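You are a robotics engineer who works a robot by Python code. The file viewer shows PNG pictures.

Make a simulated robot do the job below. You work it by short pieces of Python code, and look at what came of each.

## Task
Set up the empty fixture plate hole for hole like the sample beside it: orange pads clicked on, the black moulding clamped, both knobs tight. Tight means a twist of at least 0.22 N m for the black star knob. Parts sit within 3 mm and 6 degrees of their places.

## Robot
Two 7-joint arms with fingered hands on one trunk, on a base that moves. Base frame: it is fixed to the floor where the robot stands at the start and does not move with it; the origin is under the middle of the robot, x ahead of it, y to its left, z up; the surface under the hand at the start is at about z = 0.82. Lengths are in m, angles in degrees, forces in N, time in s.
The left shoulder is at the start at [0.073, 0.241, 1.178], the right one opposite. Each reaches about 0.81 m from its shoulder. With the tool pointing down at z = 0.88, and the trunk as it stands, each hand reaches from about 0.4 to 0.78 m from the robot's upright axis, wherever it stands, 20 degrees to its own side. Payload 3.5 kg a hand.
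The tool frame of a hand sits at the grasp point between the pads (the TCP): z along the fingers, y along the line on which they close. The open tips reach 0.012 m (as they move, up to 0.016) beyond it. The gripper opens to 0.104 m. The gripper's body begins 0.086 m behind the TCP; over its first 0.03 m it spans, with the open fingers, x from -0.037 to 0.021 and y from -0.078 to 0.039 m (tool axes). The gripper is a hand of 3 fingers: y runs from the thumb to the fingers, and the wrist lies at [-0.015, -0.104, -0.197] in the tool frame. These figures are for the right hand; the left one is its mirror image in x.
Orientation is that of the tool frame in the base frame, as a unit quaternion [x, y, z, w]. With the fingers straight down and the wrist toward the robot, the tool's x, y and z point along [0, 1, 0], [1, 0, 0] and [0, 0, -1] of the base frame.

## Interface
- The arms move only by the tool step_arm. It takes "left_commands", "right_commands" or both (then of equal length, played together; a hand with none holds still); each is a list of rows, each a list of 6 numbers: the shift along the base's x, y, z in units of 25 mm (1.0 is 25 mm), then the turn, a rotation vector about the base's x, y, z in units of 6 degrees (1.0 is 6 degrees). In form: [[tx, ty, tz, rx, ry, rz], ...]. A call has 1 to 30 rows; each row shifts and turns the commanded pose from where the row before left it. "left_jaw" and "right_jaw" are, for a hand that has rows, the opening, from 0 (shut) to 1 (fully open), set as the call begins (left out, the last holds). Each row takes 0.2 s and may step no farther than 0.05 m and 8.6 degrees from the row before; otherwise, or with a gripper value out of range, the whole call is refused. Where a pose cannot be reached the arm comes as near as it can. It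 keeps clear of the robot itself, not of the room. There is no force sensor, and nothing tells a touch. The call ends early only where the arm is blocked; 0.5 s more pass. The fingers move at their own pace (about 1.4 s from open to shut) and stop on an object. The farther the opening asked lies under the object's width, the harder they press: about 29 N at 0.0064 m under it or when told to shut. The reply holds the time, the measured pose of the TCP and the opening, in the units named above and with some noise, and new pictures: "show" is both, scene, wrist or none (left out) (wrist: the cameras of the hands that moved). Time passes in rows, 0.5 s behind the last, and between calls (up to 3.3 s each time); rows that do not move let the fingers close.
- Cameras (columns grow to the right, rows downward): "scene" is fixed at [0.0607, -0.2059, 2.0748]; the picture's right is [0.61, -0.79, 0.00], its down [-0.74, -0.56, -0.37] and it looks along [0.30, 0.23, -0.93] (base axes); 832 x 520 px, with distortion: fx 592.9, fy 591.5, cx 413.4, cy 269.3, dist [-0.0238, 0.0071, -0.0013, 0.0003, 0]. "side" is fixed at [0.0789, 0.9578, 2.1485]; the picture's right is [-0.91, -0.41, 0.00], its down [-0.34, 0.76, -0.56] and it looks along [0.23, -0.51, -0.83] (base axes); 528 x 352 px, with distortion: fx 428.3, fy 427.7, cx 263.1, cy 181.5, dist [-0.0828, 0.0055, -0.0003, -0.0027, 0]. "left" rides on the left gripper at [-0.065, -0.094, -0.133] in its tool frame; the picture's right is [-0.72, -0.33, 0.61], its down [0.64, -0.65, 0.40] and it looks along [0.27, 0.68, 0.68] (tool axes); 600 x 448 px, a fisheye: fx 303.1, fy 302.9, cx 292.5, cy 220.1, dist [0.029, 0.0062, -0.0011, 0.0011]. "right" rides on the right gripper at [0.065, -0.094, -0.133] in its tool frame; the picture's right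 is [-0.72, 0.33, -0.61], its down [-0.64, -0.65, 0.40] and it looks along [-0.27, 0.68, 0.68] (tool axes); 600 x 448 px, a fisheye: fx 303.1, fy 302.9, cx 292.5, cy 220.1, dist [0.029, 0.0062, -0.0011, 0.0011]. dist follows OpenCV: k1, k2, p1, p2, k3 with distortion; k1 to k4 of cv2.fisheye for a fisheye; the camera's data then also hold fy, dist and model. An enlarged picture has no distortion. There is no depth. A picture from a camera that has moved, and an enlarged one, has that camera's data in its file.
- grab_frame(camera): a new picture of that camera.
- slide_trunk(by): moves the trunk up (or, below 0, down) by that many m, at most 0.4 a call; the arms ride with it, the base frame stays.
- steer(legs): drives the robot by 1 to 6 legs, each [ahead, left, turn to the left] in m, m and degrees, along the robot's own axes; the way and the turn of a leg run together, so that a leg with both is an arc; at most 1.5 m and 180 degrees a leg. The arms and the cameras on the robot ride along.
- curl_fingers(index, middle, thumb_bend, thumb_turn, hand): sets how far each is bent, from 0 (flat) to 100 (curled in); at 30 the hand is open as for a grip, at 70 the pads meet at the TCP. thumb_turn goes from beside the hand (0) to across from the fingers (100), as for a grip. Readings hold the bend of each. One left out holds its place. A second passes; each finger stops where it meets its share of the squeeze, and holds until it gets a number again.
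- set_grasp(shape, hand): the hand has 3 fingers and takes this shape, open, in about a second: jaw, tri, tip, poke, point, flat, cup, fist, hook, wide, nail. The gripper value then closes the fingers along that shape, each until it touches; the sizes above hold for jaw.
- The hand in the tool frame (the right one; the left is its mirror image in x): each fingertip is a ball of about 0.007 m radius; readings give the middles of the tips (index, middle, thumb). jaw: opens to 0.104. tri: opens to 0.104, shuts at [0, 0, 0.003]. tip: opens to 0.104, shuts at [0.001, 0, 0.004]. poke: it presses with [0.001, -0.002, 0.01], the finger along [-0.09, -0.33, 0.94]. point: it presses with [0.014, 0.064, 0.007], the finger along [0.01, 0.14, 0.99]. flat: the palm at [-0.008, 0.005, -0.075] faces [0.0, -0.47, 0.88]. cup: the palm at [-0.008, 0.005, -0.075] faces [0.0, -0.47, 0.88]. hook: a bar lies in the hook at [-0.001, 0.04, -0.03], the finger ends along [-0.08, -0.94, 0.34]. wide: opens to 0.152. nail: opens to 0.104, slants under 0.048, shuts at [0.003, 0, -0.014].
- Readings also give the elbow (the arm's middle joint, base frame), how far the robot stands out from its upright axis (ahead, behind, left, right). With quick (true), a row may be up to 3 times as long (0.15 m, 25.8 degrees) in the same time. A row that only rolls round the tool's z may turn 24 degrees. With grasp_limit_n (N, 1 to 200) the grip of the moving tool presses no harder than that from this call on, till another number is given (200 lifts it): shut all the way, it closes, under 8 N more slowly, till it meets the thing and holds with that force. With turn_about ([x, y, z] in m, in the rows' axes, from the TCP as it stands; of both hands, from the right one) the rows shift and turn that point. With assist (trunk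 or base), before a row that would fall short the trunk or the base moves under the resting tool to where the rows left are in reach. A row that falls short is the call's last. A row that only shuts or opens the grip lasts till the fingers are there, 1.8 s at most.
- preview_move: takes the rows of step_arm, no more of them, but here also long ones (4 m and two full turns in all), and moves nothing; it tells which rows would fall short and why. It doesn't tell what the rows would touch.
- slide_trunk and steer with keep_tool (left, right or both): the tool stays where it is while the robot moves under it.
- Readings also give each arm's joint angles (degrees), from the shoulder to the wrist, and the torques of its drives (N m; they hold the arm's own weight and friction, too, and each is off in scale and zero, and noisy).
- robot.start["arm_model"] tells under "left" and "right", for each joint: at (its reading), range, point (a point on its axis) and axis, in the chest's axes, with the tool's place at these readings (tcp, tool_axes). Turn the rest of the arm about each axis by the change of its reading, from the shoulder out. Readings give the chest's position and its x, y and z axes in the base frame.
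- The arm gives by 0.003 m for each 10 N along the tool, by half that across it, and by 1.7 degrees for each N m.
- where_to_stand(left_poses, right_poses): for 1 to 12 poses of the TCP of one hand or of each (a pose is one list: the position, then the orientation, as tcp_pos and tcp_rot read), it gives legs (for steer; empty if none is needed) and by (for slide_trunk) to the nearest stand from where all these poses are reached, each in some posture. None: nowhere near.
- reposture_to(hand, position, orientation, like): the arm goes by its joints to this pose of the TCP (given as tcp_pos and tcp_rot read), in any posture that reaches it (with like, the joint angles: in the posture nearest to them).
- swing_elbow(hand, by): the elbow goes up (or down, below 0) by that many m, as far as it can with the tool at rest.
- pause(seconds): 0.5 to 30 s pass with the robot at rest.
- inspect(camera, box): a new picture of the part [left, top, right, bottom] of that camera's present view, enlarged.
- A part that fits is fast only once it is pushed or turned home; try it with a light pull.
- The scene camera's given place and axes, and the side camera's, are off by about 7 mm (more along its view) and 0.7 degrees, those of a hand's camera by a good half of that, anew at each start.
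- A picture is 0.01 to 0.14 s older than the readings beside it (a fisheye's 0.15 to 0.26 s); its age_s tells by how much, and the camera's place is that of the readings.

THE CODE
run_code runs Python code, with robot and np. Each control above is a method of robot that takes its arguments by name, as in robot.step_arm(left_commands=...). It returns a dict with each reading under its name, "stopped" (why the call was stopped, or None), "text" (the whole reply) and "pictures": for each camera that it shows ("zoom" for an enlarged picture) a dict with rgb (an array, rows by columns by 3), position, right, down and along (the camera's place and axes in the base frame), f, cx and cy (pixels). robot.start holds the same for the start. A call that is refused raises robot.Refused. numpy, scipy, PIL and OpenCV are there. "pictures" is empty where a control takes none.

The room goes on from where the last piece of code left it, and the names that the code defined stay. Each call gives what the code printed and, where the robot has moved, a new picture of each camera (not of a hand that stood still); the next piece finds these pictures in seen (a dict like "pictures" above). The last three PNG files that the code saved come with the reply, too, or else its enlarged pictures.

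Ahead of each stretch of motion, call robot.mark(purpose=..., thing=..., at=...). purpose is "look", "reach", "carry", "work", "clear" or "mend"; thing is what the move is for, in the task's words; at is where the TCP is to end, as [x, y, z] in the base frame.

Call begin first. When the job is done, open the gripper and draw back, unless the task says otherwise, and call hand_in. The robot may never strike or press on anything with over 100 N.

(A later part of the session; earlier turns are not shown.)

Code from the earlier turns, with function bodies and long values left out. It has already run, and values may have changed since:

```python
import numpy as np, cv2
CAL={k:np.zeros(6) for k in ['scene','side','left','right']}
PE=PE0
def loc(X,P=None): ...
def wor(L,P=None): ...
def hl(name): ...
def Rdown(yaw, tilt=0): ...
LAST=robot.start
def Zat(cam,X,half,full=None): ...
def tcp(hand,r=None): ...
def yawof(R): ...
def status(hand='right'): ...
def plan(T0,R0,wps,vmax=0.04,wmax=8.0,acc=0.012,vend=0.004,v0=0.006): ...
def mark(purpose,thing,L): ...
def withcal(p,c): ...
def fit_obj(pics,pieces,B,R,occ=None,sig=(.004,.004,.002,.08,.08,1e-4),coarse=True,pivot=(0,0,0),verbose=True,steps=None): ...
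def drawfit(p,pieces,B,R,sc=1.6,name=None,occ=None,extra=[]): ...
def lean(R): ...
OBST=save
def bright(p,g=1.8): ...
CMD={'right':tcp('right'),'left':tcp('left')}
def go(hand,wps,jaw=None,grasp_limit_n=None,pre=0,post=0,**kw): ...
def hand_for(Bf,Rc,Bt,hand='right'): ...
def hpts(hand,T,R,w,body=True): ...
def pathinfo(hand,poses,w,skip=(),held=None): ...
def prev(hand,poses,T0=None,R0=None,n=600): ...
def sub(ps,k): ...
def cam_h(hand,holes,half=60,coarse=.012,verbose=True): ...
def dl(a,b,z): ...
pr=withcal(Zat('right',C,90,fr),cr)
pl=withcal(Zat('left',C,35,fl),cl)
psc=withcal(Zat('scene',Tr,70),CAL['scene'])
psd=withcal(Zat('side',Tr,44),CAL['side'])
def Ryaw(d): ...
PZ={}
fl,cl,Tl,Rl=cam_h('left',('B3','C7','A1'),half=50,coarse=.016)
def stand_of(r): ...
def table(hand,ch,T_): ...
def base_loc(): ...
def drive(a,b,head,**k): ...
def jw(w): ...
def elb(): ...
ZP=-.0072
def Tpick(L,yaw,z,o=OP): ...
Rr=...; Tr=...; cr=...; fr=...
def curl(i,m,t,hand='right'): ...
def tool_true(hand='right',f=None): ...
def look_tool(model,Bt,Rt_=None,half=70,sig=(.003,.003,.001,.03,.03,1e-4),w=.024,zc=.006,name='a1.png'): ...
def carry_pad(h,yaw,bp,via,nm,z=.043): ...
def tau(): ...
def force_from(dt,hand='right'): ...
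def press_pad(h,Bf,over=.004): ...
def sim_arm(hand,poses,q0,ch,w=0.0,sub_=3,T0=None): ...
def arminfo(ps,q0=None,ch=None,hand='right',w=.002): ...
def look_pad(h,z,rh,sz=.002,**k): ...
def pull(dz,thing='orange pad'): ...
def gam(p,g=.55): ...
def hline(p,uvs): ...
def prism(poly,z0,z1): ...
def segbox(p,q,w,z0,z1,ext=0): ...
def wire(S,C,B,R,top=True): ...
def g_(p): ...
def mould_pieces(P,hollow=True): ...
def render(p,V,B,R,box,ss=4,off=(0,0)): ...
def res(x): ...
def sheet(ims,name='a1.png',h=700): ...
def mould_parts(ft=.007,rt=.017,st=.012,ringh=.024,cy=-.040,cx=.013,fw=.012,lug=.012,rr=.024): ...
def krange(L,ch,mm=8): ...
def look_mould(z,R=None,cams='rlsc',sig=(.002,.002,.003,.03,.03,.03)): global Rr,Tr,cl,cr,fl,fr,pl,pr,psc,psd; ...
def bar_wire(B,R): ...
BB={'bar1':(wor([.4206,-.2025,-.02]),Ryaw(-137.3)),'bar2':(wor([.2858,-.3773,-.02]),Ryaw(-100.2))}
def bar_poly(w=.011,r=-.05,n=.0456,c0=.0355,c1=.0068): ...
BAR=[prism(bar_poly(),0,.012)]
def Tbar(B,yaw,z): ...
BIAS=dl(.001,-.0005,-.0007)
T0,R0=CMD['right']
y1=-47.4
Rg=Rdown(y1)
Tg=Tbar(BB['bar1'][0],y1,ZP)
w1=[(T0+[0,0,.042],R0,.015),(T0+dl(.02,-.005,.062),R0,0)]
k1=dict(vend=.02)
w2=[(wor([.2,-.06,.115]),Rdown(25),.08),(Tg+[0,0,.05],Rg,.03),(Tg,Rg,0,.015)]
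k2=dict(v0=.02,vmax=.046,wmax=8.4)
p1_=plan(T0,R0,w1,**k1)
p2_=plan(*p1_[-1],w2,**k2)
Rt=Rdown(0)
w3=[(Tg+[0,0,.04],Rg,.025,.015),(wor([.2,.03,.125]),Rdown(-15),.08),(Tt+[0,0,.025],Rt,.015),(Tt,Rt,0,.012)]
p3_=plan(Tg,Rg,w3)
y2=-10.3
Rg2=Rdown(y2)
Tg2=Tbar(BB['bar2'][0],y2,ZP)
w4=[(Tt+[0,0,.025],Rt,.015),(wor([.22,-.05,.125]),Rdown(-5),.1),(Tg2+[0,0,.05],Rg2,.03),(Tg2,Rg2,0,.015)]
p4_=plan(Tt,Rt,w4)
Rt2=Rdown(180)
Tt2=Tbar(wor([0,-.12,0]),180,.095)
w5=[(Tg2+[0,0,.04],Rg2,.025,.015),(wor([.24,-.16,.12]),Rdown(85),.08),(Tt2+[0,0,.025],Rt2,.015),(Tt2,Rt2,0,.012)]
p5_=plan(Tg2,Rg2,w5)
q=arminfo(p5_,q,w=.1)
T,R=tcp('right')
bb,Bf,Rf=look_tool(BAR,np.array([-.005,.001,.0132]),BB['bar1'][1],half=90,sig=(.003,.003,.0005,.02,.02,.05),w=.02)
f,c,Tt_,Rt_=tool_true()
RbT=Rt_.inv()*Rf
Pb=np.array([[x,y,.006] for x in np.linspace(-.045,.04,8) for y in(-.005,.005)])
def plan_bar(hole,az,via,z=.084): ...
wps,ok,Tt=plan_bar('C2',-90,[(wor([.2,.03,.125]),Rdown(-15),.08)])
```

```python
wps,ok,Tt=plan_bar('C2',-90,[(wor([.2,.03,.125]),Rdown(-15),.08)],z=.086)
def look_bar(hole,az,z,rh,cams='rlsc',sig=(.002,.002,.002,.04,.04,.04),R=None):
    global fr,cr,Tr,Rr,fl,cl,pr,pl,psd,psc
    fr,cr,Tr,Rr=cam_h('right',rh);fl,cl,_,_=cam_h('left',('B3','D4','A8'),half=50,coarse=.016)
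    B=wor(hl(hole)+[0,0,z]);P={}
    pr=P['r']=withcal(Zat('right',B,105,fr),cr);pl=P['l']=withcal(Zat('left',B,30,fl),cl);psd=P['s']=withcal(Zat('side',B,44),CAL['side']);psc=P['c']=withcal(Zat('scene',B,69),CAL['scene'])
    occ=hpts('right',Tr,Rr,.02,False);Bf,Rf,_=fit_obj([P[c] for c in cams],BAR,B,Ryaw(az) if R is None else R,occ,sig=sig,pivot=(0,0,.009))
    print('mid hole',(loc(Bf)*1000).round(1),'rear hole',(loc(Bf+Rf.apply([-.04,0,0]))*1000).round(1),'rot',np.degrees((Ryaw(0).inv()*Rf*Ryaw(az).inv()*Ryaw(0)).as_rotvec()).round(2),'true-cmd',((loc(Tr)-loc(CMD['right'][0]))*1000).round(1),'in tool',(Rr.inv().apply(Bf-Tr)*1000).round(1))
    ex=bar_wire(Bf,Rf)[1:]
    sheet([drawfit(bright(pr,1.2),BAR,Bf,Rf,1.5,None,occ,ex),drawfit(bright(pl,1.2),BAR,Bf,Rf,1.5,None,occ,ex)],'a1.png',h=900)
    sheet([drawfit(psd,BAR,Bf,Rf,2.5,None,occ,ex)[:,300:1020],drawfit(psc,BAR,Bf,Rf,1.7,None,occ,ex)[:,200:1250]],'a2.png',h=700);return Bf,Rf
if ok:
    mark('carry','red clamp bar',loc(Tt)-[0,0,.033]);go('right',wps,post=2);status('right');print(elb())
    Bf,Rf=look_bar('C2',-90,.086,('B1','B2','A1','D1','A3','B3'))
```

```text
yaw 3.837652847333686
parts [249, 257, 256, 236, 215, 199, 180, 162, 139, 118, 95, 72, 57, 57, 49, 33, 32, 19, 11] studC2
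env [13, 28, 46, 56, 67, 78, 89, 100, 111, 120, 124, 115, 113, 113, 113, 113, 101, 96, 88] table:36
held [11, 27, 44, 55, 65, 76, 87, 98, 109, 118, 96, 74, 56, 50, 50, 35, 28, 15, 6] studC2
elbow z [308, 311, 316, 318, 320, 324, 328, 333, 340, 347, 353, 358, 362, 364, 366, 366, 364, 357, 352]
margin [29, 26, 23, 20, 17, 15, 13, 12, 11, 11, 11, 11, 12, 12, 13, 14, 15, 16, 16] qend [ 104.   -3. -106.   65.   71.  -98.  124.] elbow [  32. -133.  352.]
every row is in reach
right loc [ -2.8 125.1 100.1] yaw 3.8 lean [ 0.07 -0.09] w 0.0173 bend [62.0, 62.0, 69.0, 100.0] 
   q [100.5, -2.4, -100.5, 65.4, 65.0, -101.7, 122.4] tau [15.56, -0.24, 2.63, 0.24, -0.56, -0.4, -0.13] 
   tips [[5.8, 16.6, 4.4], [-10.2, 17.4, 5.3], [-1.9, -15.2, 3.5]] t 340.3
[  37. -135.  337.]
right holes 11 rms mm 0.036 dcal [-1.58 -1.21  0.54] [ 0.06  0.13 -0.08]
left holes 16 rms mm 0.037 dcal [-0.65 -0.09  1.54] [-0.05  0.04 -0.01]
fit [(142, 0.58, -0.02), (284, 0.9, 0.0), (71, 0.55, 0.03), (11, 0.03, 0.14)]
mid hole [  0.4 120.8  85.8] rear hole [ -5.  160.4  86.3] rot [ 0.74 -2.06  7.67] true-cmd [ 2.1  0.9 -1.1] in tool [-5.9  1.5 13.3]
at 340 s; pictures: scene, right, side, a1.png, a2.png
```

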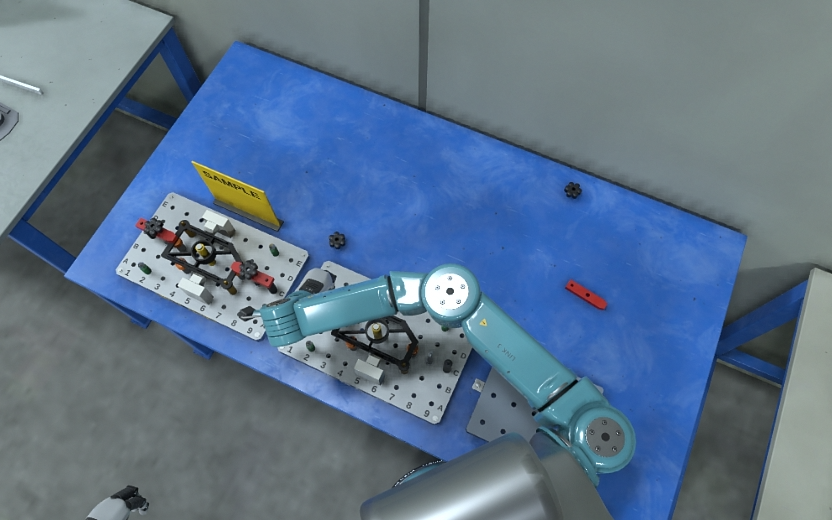

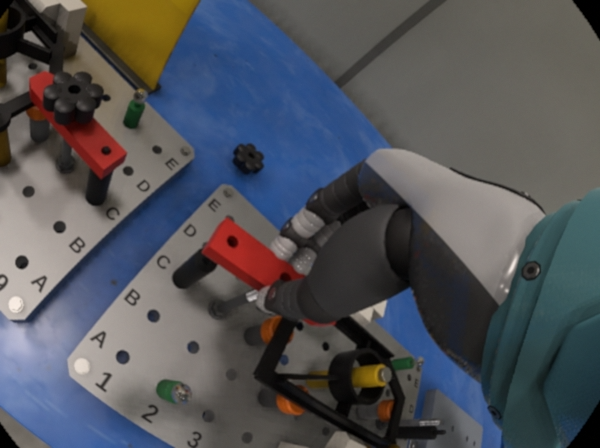

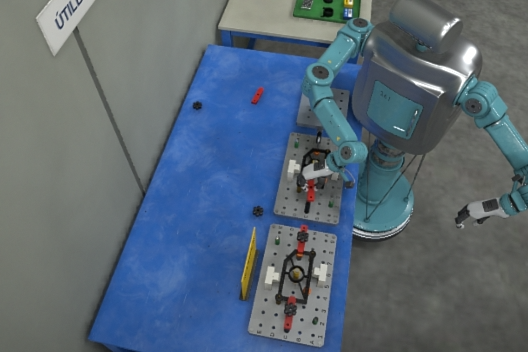

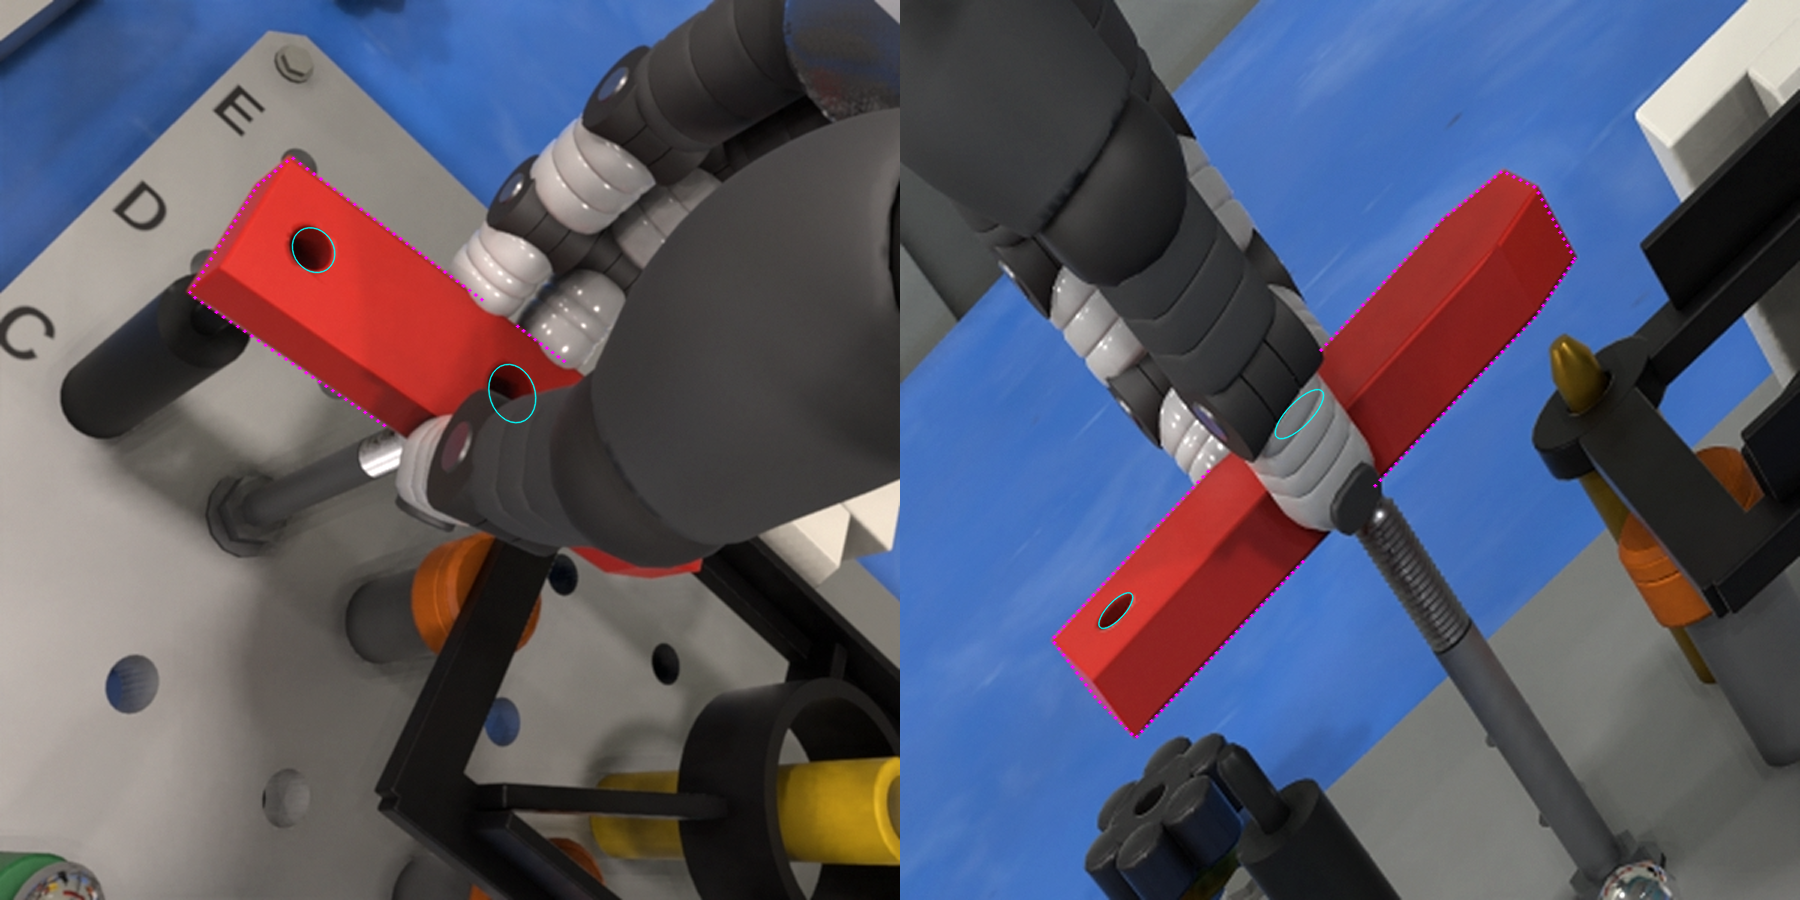

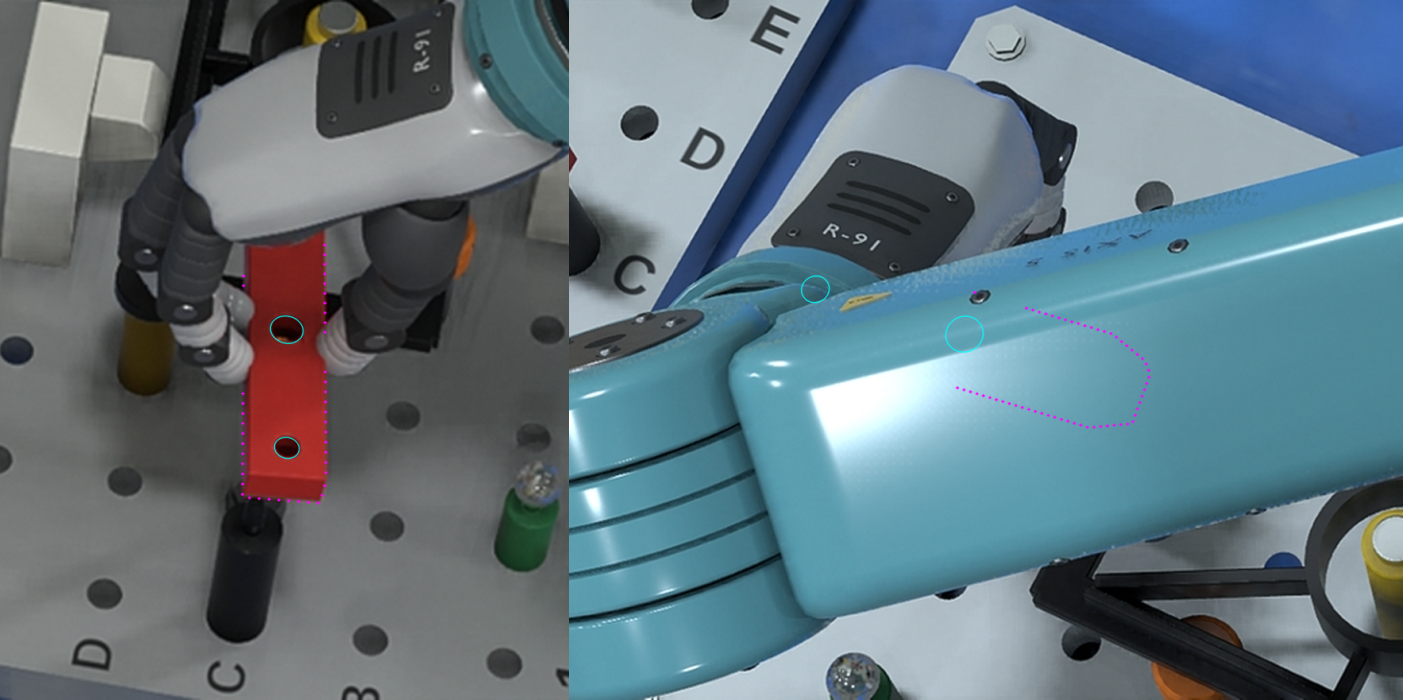

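```python
def seat_bar(hole,az,Bf,Rf):
    Rc=Ryaw(az)*Rf.inv();H=hl(hole);z0=min(loc(Bf)[2],.0835)
    Ta,Ra=hand_for(Bf,Rc,wor(H+[0,0,z0]));Tb=Ta-[0,0,z0-.0525+.002]
    wps=[(Ta,Ra,0,.007),(Ta-[0,0,.007],Ra,0,.0036),(Ta-[0,0,z0-.068],Ra,0,.006),(Ta-[0,0,z0-.062],Ra,0,.004),(Tb,Ra,0,.005)];kw=dict(v0=.005,vend=.003,vmax=.007,wmax=7)
    ps=plan(*CMD['right'],wps,**kw);pathinfo('right',ps,.02);arminfo(ps,w=.1)
    if prev('right',ps):
        t0=tau();mark('carry','red clamp bar',loc(Tb));go('right',wps,post=2,**kw);status('right');print('force',force_from(tau()-t0),'cmd',loc(CMD['right'][0])*1000);return True
if seat_bar('C2',-90,Bf,Rf): Bf,Rf=look_bar('C2',-90,.0525,('B1','B2','A1','D1','A3','B3'),cams='rls',sig=(.002,.002,.004,.04,.04,.04))
```

```text
parts [9, 7, 5, 4, 3, 3, 3, 3, 3] studC2
env [86, 83, 80, 75, 70, 66, 62, 57, 53] plate:18
elbow z [335, 334, 334, 332, 330, 328, 326, 323, 320]
margin [12, 12, 12, 13, 14, 14, 14, 15, 15] qend [  98.   -6. -104.   56.   69.  -99.  126.] elbow [  19. -128.  320.]
every row is in reach
right loc [ -0.5 125.   65.3] yaw -3.9 lean [-2.09 -0.85] w 0.0173 bend [62.0, 62.0, 69.0, 100.0] 
   q [94.0, -5.4, -97.0, 56.3, 61.6, -103.0, 124.1] tau [14.26, -1.31, 2.34, 0.47, -0.06, -0.21, -0.22] 
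   tips [[5.8, 16.6, 4.4], [-10.2, 17.4, 5.3], [-1.9, -15.2, 3.5]] t 342.5
force (array([-1.5273, -0.427 , -2.231 ]), np.float64(-2.5544305421396616)) cmd [ -2.7246 125.4947  64.9495]
right holes 12 rms mm 0.033 dcal [ 0.55 -1.18  0.71] [ 0.05 -0.1  -0.  ]
left holes 16 rms mm 0.051 dcal [-0.33 -0.22  1.  ] [-0.03  0.01  0.01]
fit [(147, 0.88, 0.03), (278, 0.74, -0.0), (78, 0.81, 0.01)]
mid hole [  0.2 119.6  52.1] rear hole [  0.1 159.6  52.3] rot [0.24 0.24 0.05] true-cmd [ 2.4 -0.3 -0. ] in tool [-5.4  1.3 12.8]
at 343 s; pictures: scene, right, side, a1.png, a2.png
```

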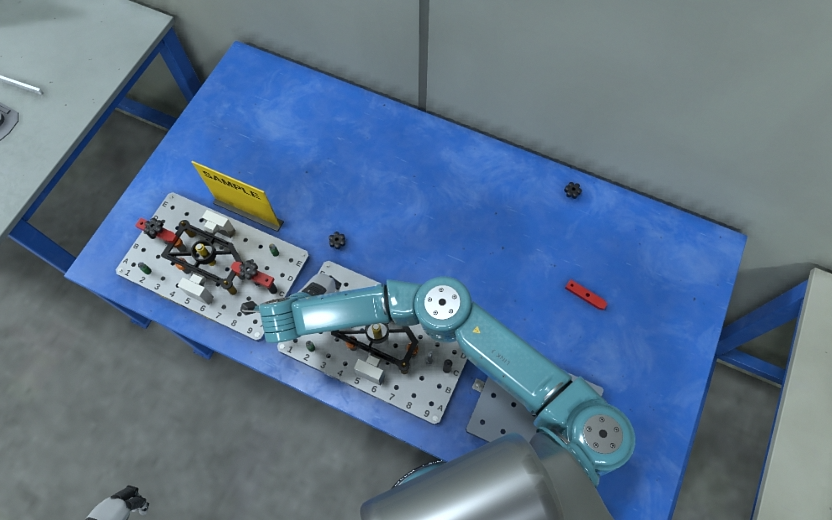

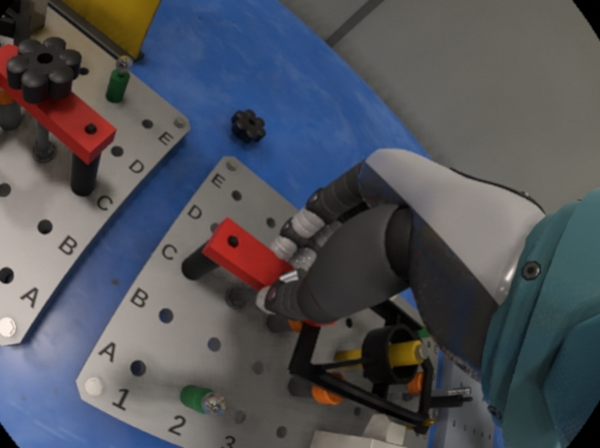

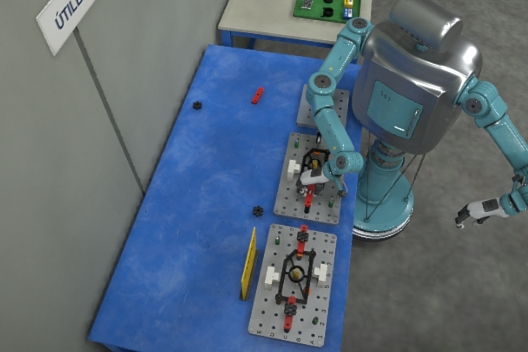

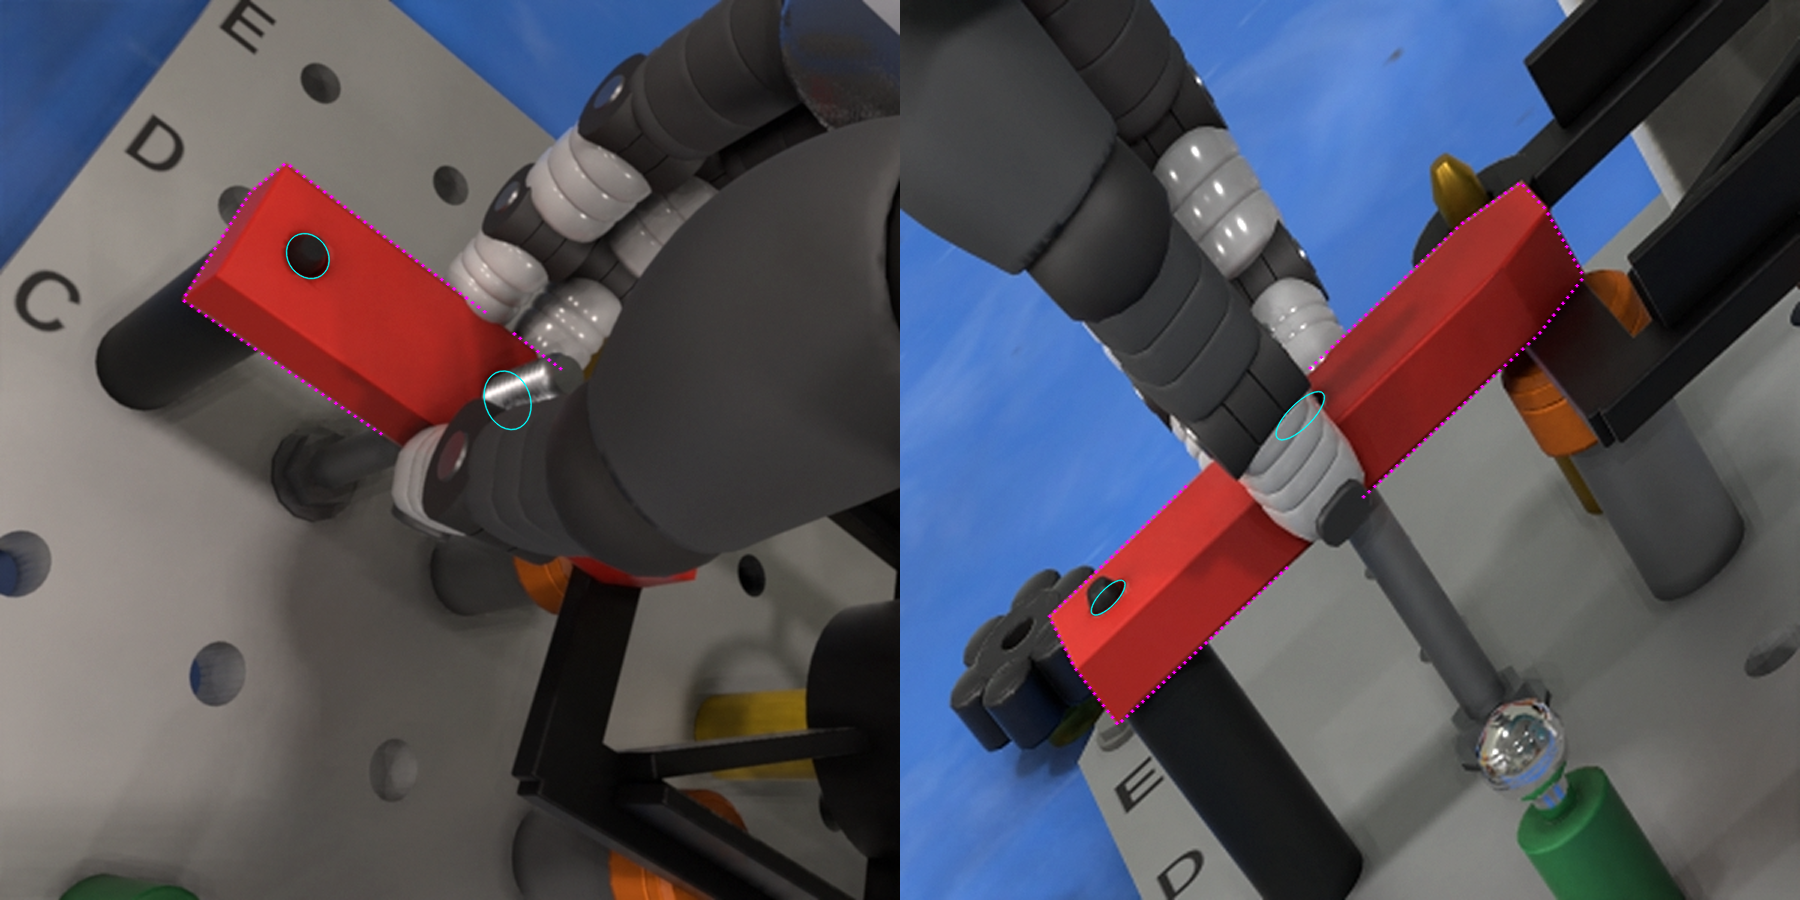

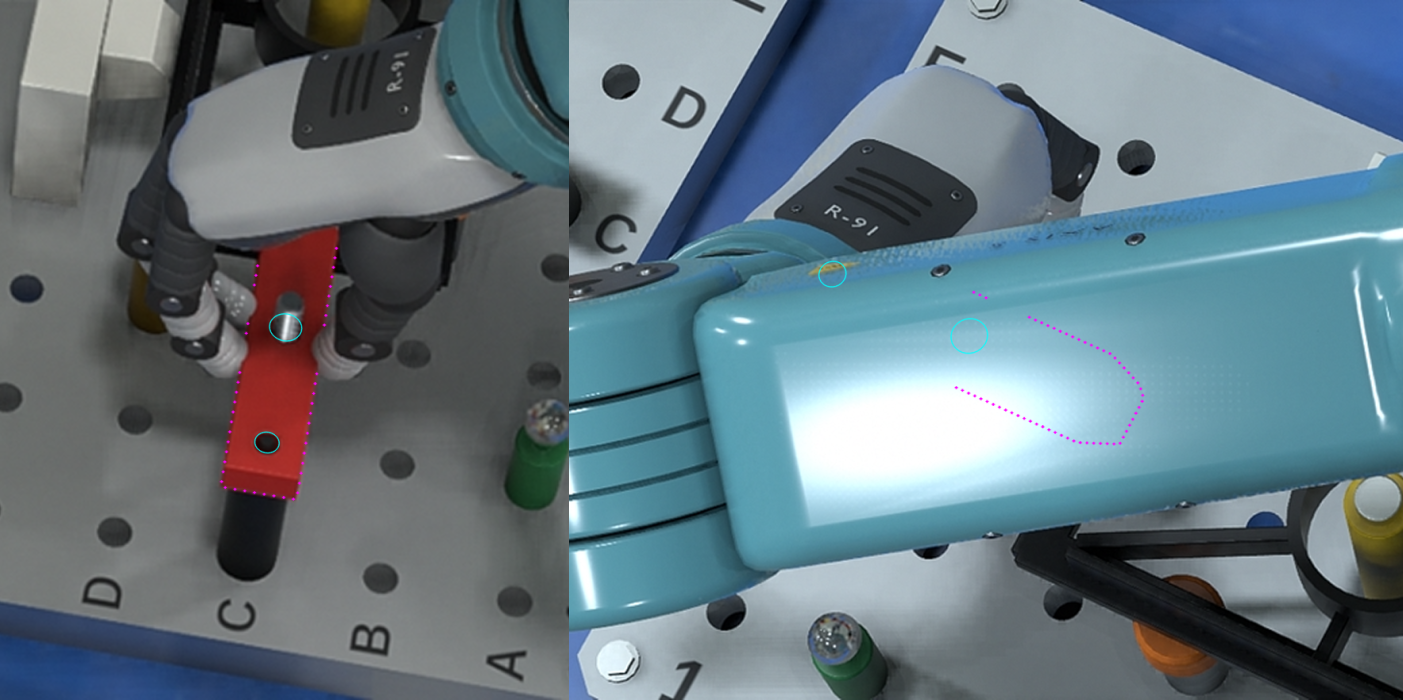

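```python
OBST['barL']=[('box',0,.122,.011,.048,.0645)]
BIAS=dl(.0015,0,-.0007)
T0,R0=CMD['right'];y2=-10.3;Rg=Rdown(y2);Tg=Tbar(BB['bar2'][0],y2,ZP)
w1=[(T0+[0,0,.036],R0,.015),(T0+dl(.02,-.003,.054),R0,0)];k1=dict(vend=.02)
w2=[(wor([.22,-.02,.12]),Rdown(-6),.12),(Tg+[0,0,.055],Rg,.035),(Tg,Rg,0,.015)];k2=dict(v0=.02,vmax=.046,wmax=8.4)
p1_=plan(T0,R0,w1,**k1);p2_=plan(*p1_[-1],w2,**k2);pathinfo('right',[(T0,R0)]+p1_,.036,skip=('barL',));pathinfo('right',p2_,.038);q=arminfo(p1_+p2_,w=.1)
if prev('right',p1_+p2_):
    mark('clear','red clamp bar',loc(w1[-1][0]));go('right',w1,jaw=jw(.038),pre=2,**k1)
    mark('reach','red clamp bar',loc(Tg));go('right',w2,post=2,**k2);status('right');print(elb())
    T,R=tcp('right');bb,Bf,Rf=look_tool(BAR,R.inv().apply(BB['bar2'][0]-T),BB['bar2'][1],half=90,sig=(.003,.003,.001,1e-4,1e-4,.03),w=.038)
    print('bar yaw',np.degrees((Ryaw(0).inv()*Rf).as_rotvec()))
```

```text
parts [11, 11, 18, 27] studC2
env [52, 64, 88, 104] plate:18
parts [28, 46, 49, 49, 66, 87, 114, 124, 129, 143, 167, 177, 191, 208, 211, 204, 198, 194] studC2
env [106, 107, 108, 108, 110, 116, 118, 111, 102, 94, 85, 77, 68, 59, 42, 25, 11, 2] table:36
elbow z [314, 330, 344, 350, 357, 364, 370, 372, 372, 367, 360, 350, 340, 331, 326, 328, 336, 342, 344, 344, 344]
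margin [11, 10, 10, 10, 11, 13, 14, 15, 16, 17, 16, 16, 16, 14, 11, 9, 8, 9, 11, 12, 13] qend [  76.  104. -106.  130.   30.  -72.  119.] elbow [ 159. -602.  344.]
every row is in reach
right loc [ 285.8 -373.    -7.5] yaw -10.2 lean [ 0.38 -0.16] w 0.0378 bend [56.0, 55.0, 55.0, 100.0] 
   q [93.7, 105.4, -119.8, 130.1, 28.8, -74.7, 114.0] tau [1.26, -0.47, 2.8, 1.68, -0.55, -0.24, -0.16] 
   tips [[5.6, 26.6, 3.9], [-11.0, 26.0, 3.8], [0.2, -27.1, 2.9]] t 348.1
[ 151. -612.  322.]
fit [(206, 1.0, 0.0)]
in tool [-3.3  2.6 13.8] lean [-0.  0.] at [ 285.5 -376.2  -21.8]
bar yaw [   0.0002   -0.0003 -100.347 ]
at 348 s; pictures: scene, right, side, a1.png
```

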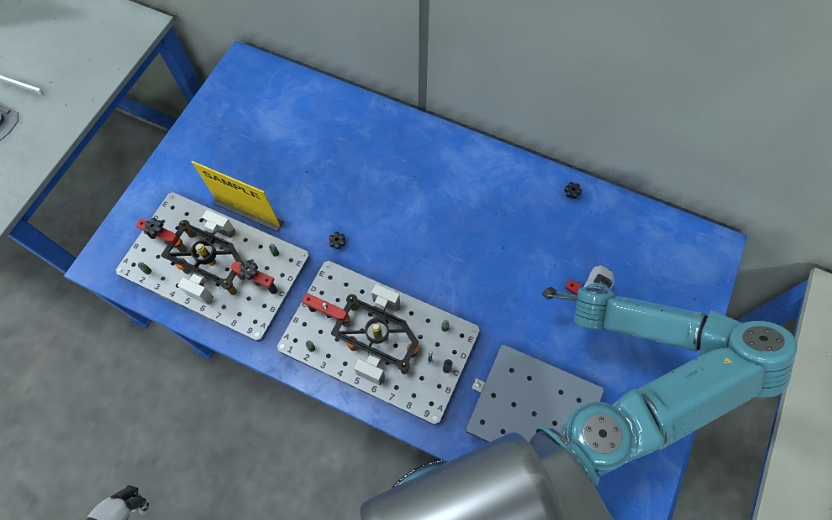

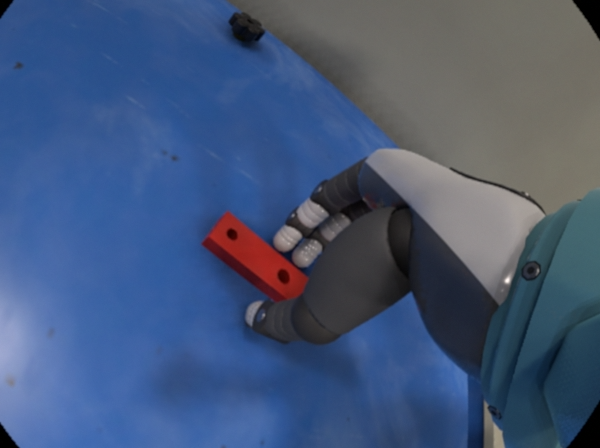

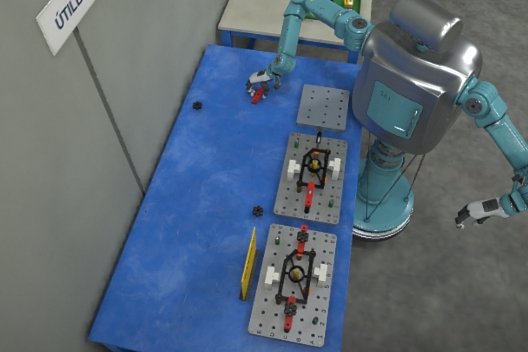

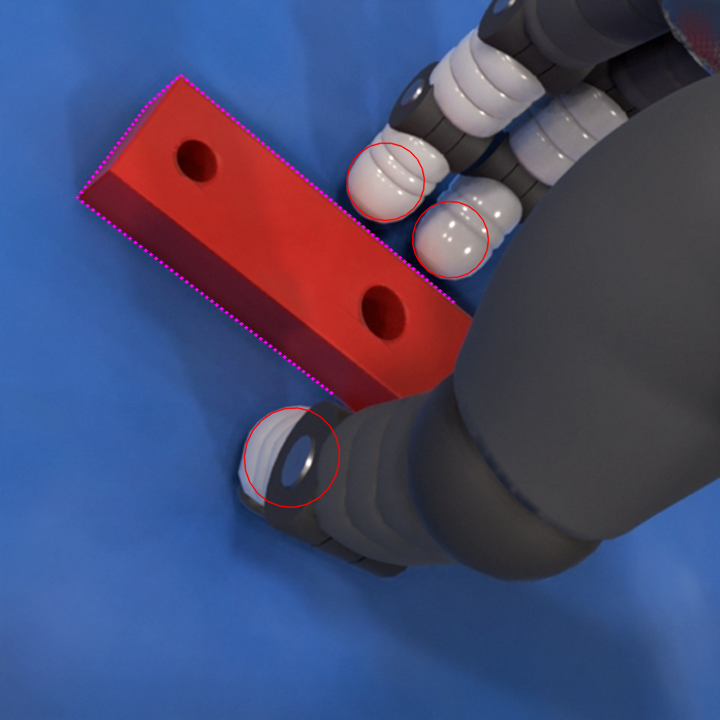

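```python
curl(64,64,72)
bb,Bf,Rf=look_tool(BAR,np.array([-.0035,.002,.0132]),BB['bar2'][1],half=90,sig=(.003,.003,.0005,.02,.02,.05),w=.02,name='a3.png')
print('bar rot',np.degrees((Ryaw(0).inv()*Rf).as_rotvec()))
RbT=Rdown(-3.0).inv()*Ryaw(-90);bb=np.array([bb[0]-.0005,.0016,.0132])
wps,ok,Tt=plan_bar('C8',90,[(wor([.24,-.17,.12]),Rdown(85),.08)],z=.086)
if ok and LAST['right_gripper_width']>.014:
    mark('carry','red clamp bar',loc(Tt)-[0,0,.033]);go('right',wps,post=2);status('right');print(elb())
    Bf,Rf=look_bar('C8',90,.086,('D8','D9','B9','B8','E9','A8'))
```

```text
right loc [ 283.9 -372.8   -7.5] yaw -10.0 lean [ 0.32 -0.06] w 0.018 bend [59.0, 61.0, 68.0, 100.0] 
   q [93.7, 105.5, -119.7, 130.2, 28.8, -74.7, 113.9] tau [1.59, 0.59, 2.28, 1.51, -0.31, -0.25, -0.19] 
   tips [[6.4, 19.9, 5.3], [-10.5, 17.7, 5.2], [1.5, -12.7, 4.1]] t 349.4
fit [(147, 0.9, -0.0)]
in tool [-3.7  3.4 14.2] lean [0.1 0.1] at [ 285.2 -378.2  -21.3]
bar rot [  -0.164    -0.0861 -103.5817]
yaw 177.0
parts [199, 206, 210, 206, 204, 205, 207, 210, 212, 205, 193, 183, 173, 163, 151, 136, 119, 102, 87, 76, 69, 66, 60, 45, 35, 32, 31, 20, 12] studC8
env [13, 28, 45, 52, 59, 66, 73, 80, 87, 94, 101, 108, 115, 121, 125, 128, 129, 120, 114, 111, 111, 111, 111, 112, 112, 113, 111, 97, 88] table:36
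held [11, 27, 44, 50, 57, 65, 72, 79, 86, 93, 100, 107, 114, 120, 123, 112, 100, 90, 82, 77, 71, 66, 63, 52, 38, 31, 28, 15, 6] studC8
elbow z [331, 337, 343, 347, 351, 354, 356, 358, 358, 358, 356, 353, 348, 343, 339, 335, 332, 328, 324, 318, 312, 306, 299, 292, 285, 280, 276, 270, 267]
margin [12, 11, 9, 8, 7, 7, 8, 9, 10, 12, 14, 17, 20, 22, 24, 25, 25, 24, 24, 24, 24, 24, 24, 24, 25, 25, 26, 26, 26] qend [ 76.  55. -69. 117. 111. -78. -60.] elbow [ 214. -371.  267.]
every row is in reach
right loc [  -0.8 -123.    98.9] yaw 177.2 lean [ 0.07 -0.09] w 0.018 bend [60.0, 61.0, 68.0, 100.0] 
   q [95.4, 56.5, -93.3, 116.8, 118.7, -66.9, -64.9] tau [9.84, -1.28, 3.97, 0.93, 0.82, 0.13, -0.16] 
   tips [[6.5, 18.3, 5.6], [-10.5, 17.7, 5.2], [0.0, -14.3, 3.8]] t 356.0
[ 221. -365.  320.]
right holes 10 rms mm 0.027 dcal [-1.19 -0.48 -0.52] [ 0.11 -0.07 -0.01]
left holes 16 rms mm 0.053 dcal [-0.42 -0.14  1.17] [-0.03  0.02 -0.  ]
fit [(143, 0.88, 0.05), None, (86, 0.74, -0.02), (110, 0.87, -0.06)]
mid hole [  -2.1 -120.8   84.8] rear hole [  -3.3 -160.8   83.7] rot [ 1.59 -0.89 -1.78] true-cmd [ 0.2 -0.7 -1.4] in tool [-4.1  2.4 13.7]
at 356 s; pictures: scene, right, side, a3.png, a1.png, a2.png
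```

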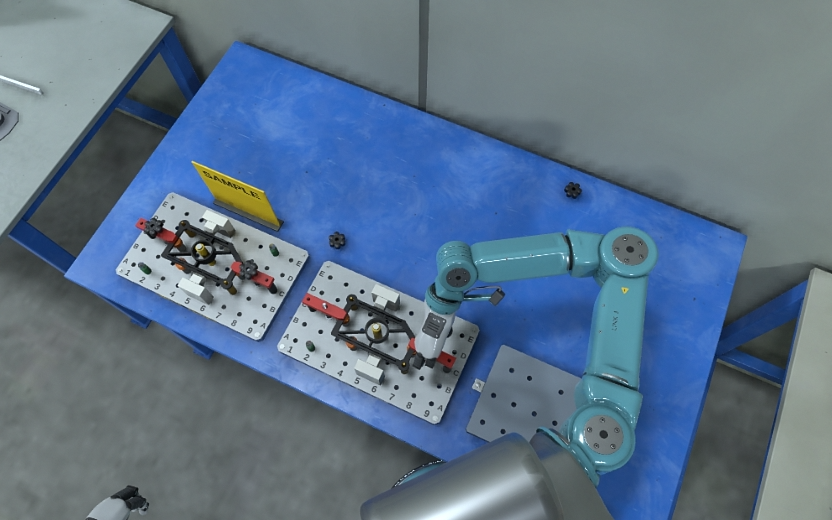

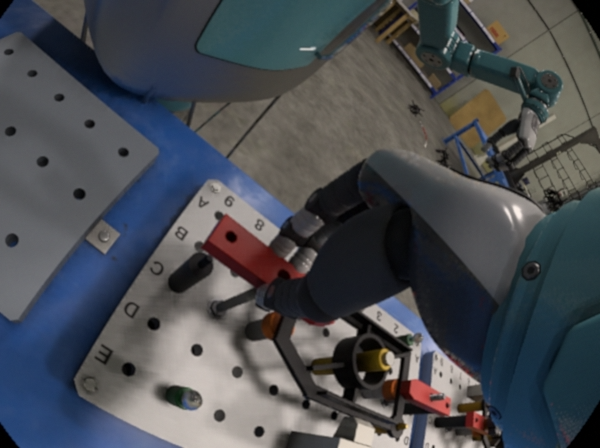

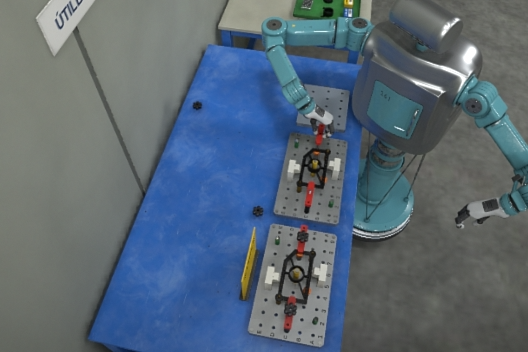

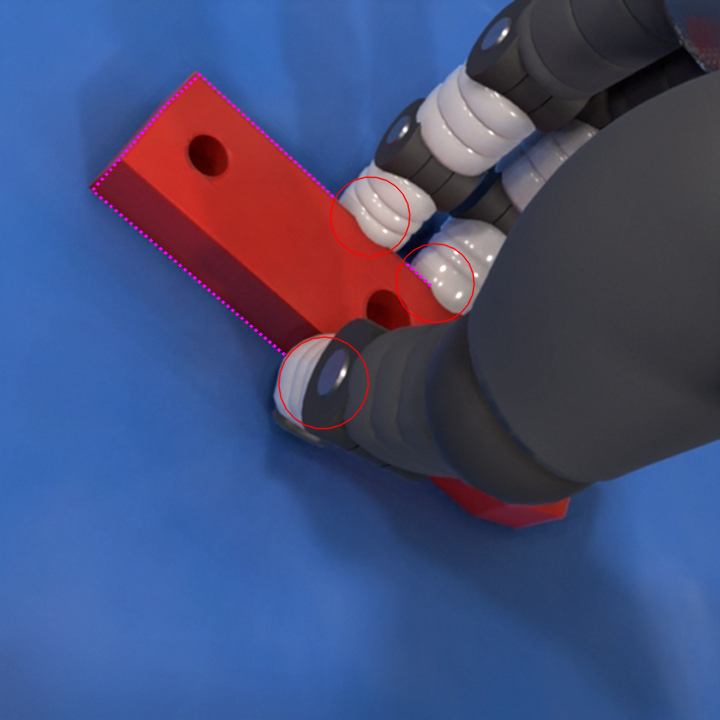

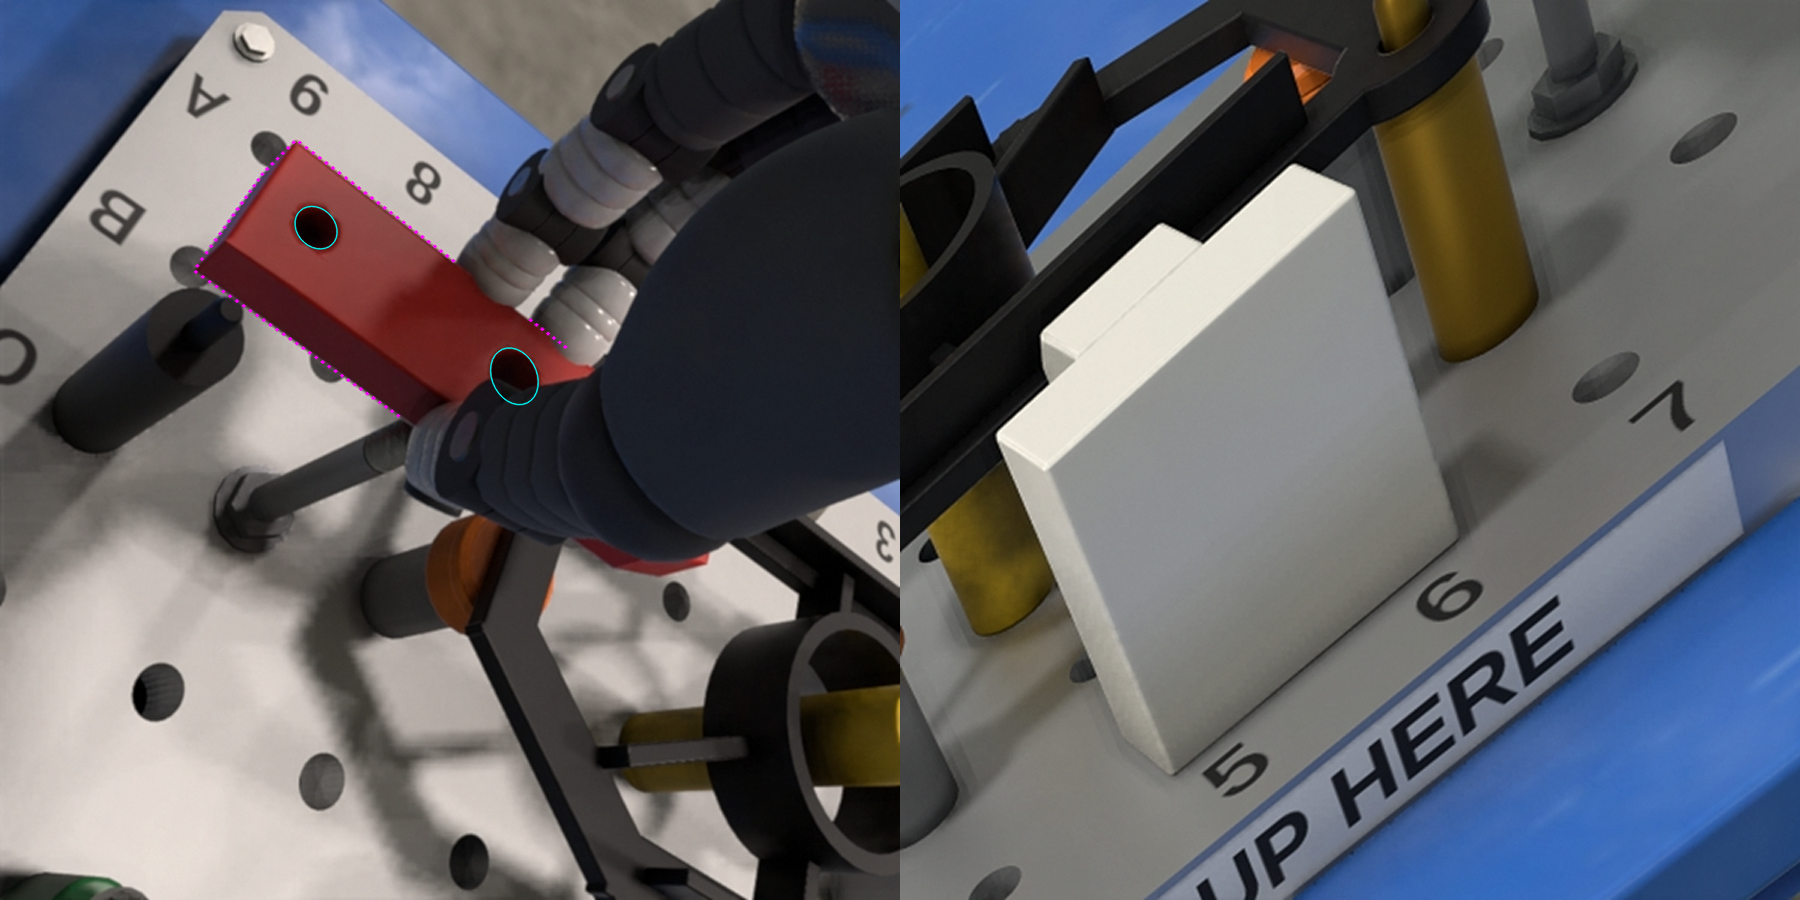

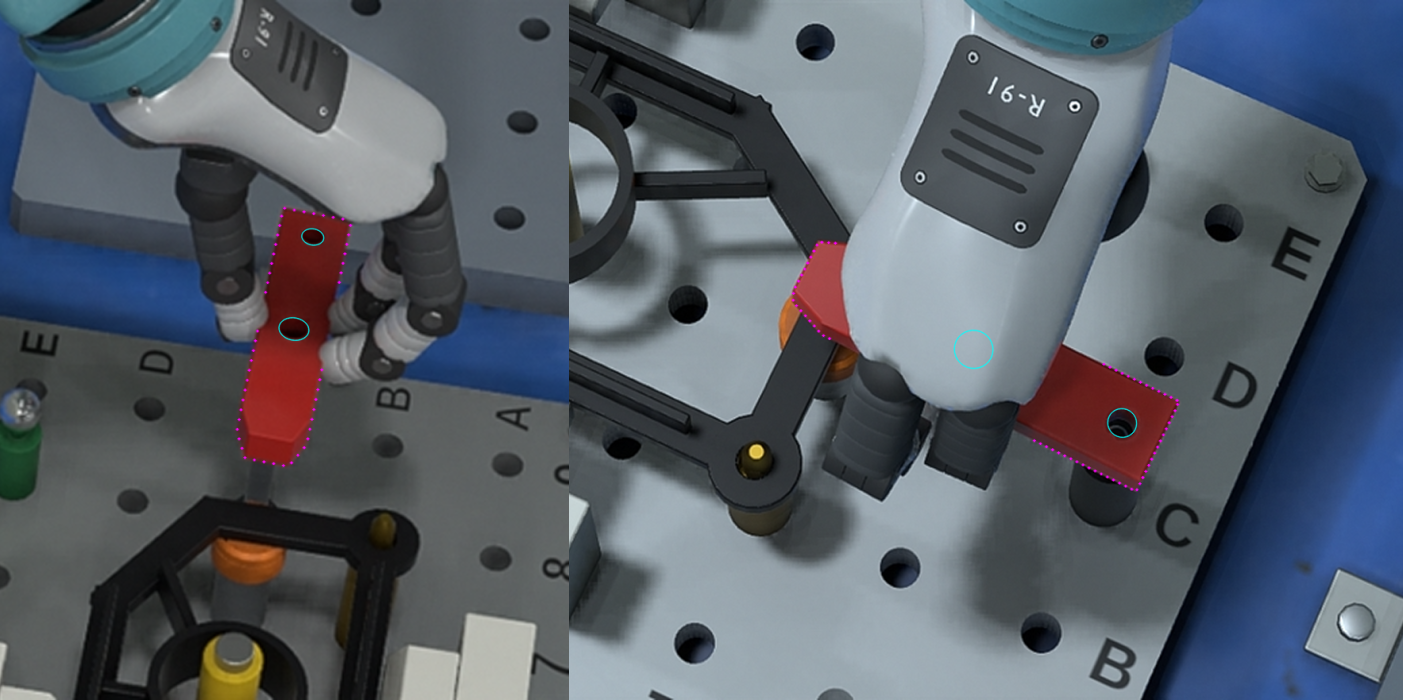

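```python
if seat_bar('C8',90,Bf,Rf): Bf,Rf=look_bar('C8',90,.0525,('D8','D9','B9','B8','E9','A8'),cams='rsc',sig=(.002,.002,.004,.04,.04,.04))
```

```text
parts [10, 8, 6, 5, 5, 5, 5, 5] studC8
env [85, 81, 77, 71, 67, 63, 58, 53] plate:36
elbow z [314, 309, 303, 297, 292, 288, 283, 279]
margin [29, 29, 30, 30, 30, 30, 30, 31] qend [ 82.  54. -83. 113. 113. -72. -67.] elbow [ 216. -363.  279.]
every row is in reach
right loc [   2.1 -124.3   65.2] yaw 178.6 lean [-1.23 -1.4 ] w 0.018 bend [60.0, 61.0, 68.0, 100.0] 
   q [90.7, 54.6, -94.2, 112.6, 117.9, -66.6, -69.9] tau [9.8, 0.29, 2.98, 0.87, 0.28, 0.12, -0.15] 
   tips [[6.5, 18.3, 5.6], [-10.5, 17.7, 5.2], [0.0, -14.3, 3.8]] t 358.3
force (array([ 3.4568, -1.3713, -0.5856]), np.float64(-2.0390288021965937)) cmd [   2.2831 -123.0296   65.6603]
right holes 12 rms mm 0.014 dcal [-0.4  -0.44  0.49] [ 0.09 -0.06  0.03]
left holes 16 rms mm 0.037 dcal [-0.4  -0.3   1.15] [-0.03  0.01  0.02]
fit [(144, 0.9, -0.01), (78, 0.69, -0.03), (107, 0.71, 0.0)]
mid hole [   0.2 -119.9   51.9] rear hole [   0.1 -159.9   51.9] rot [-0.11  0.58 -0.17] true-cmd [ 0.5 -0.6 -0.4] in tool [-4.   2.4 13.4]
at 358 s; pictures: scene, right, side, a1.png, a2.png
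```

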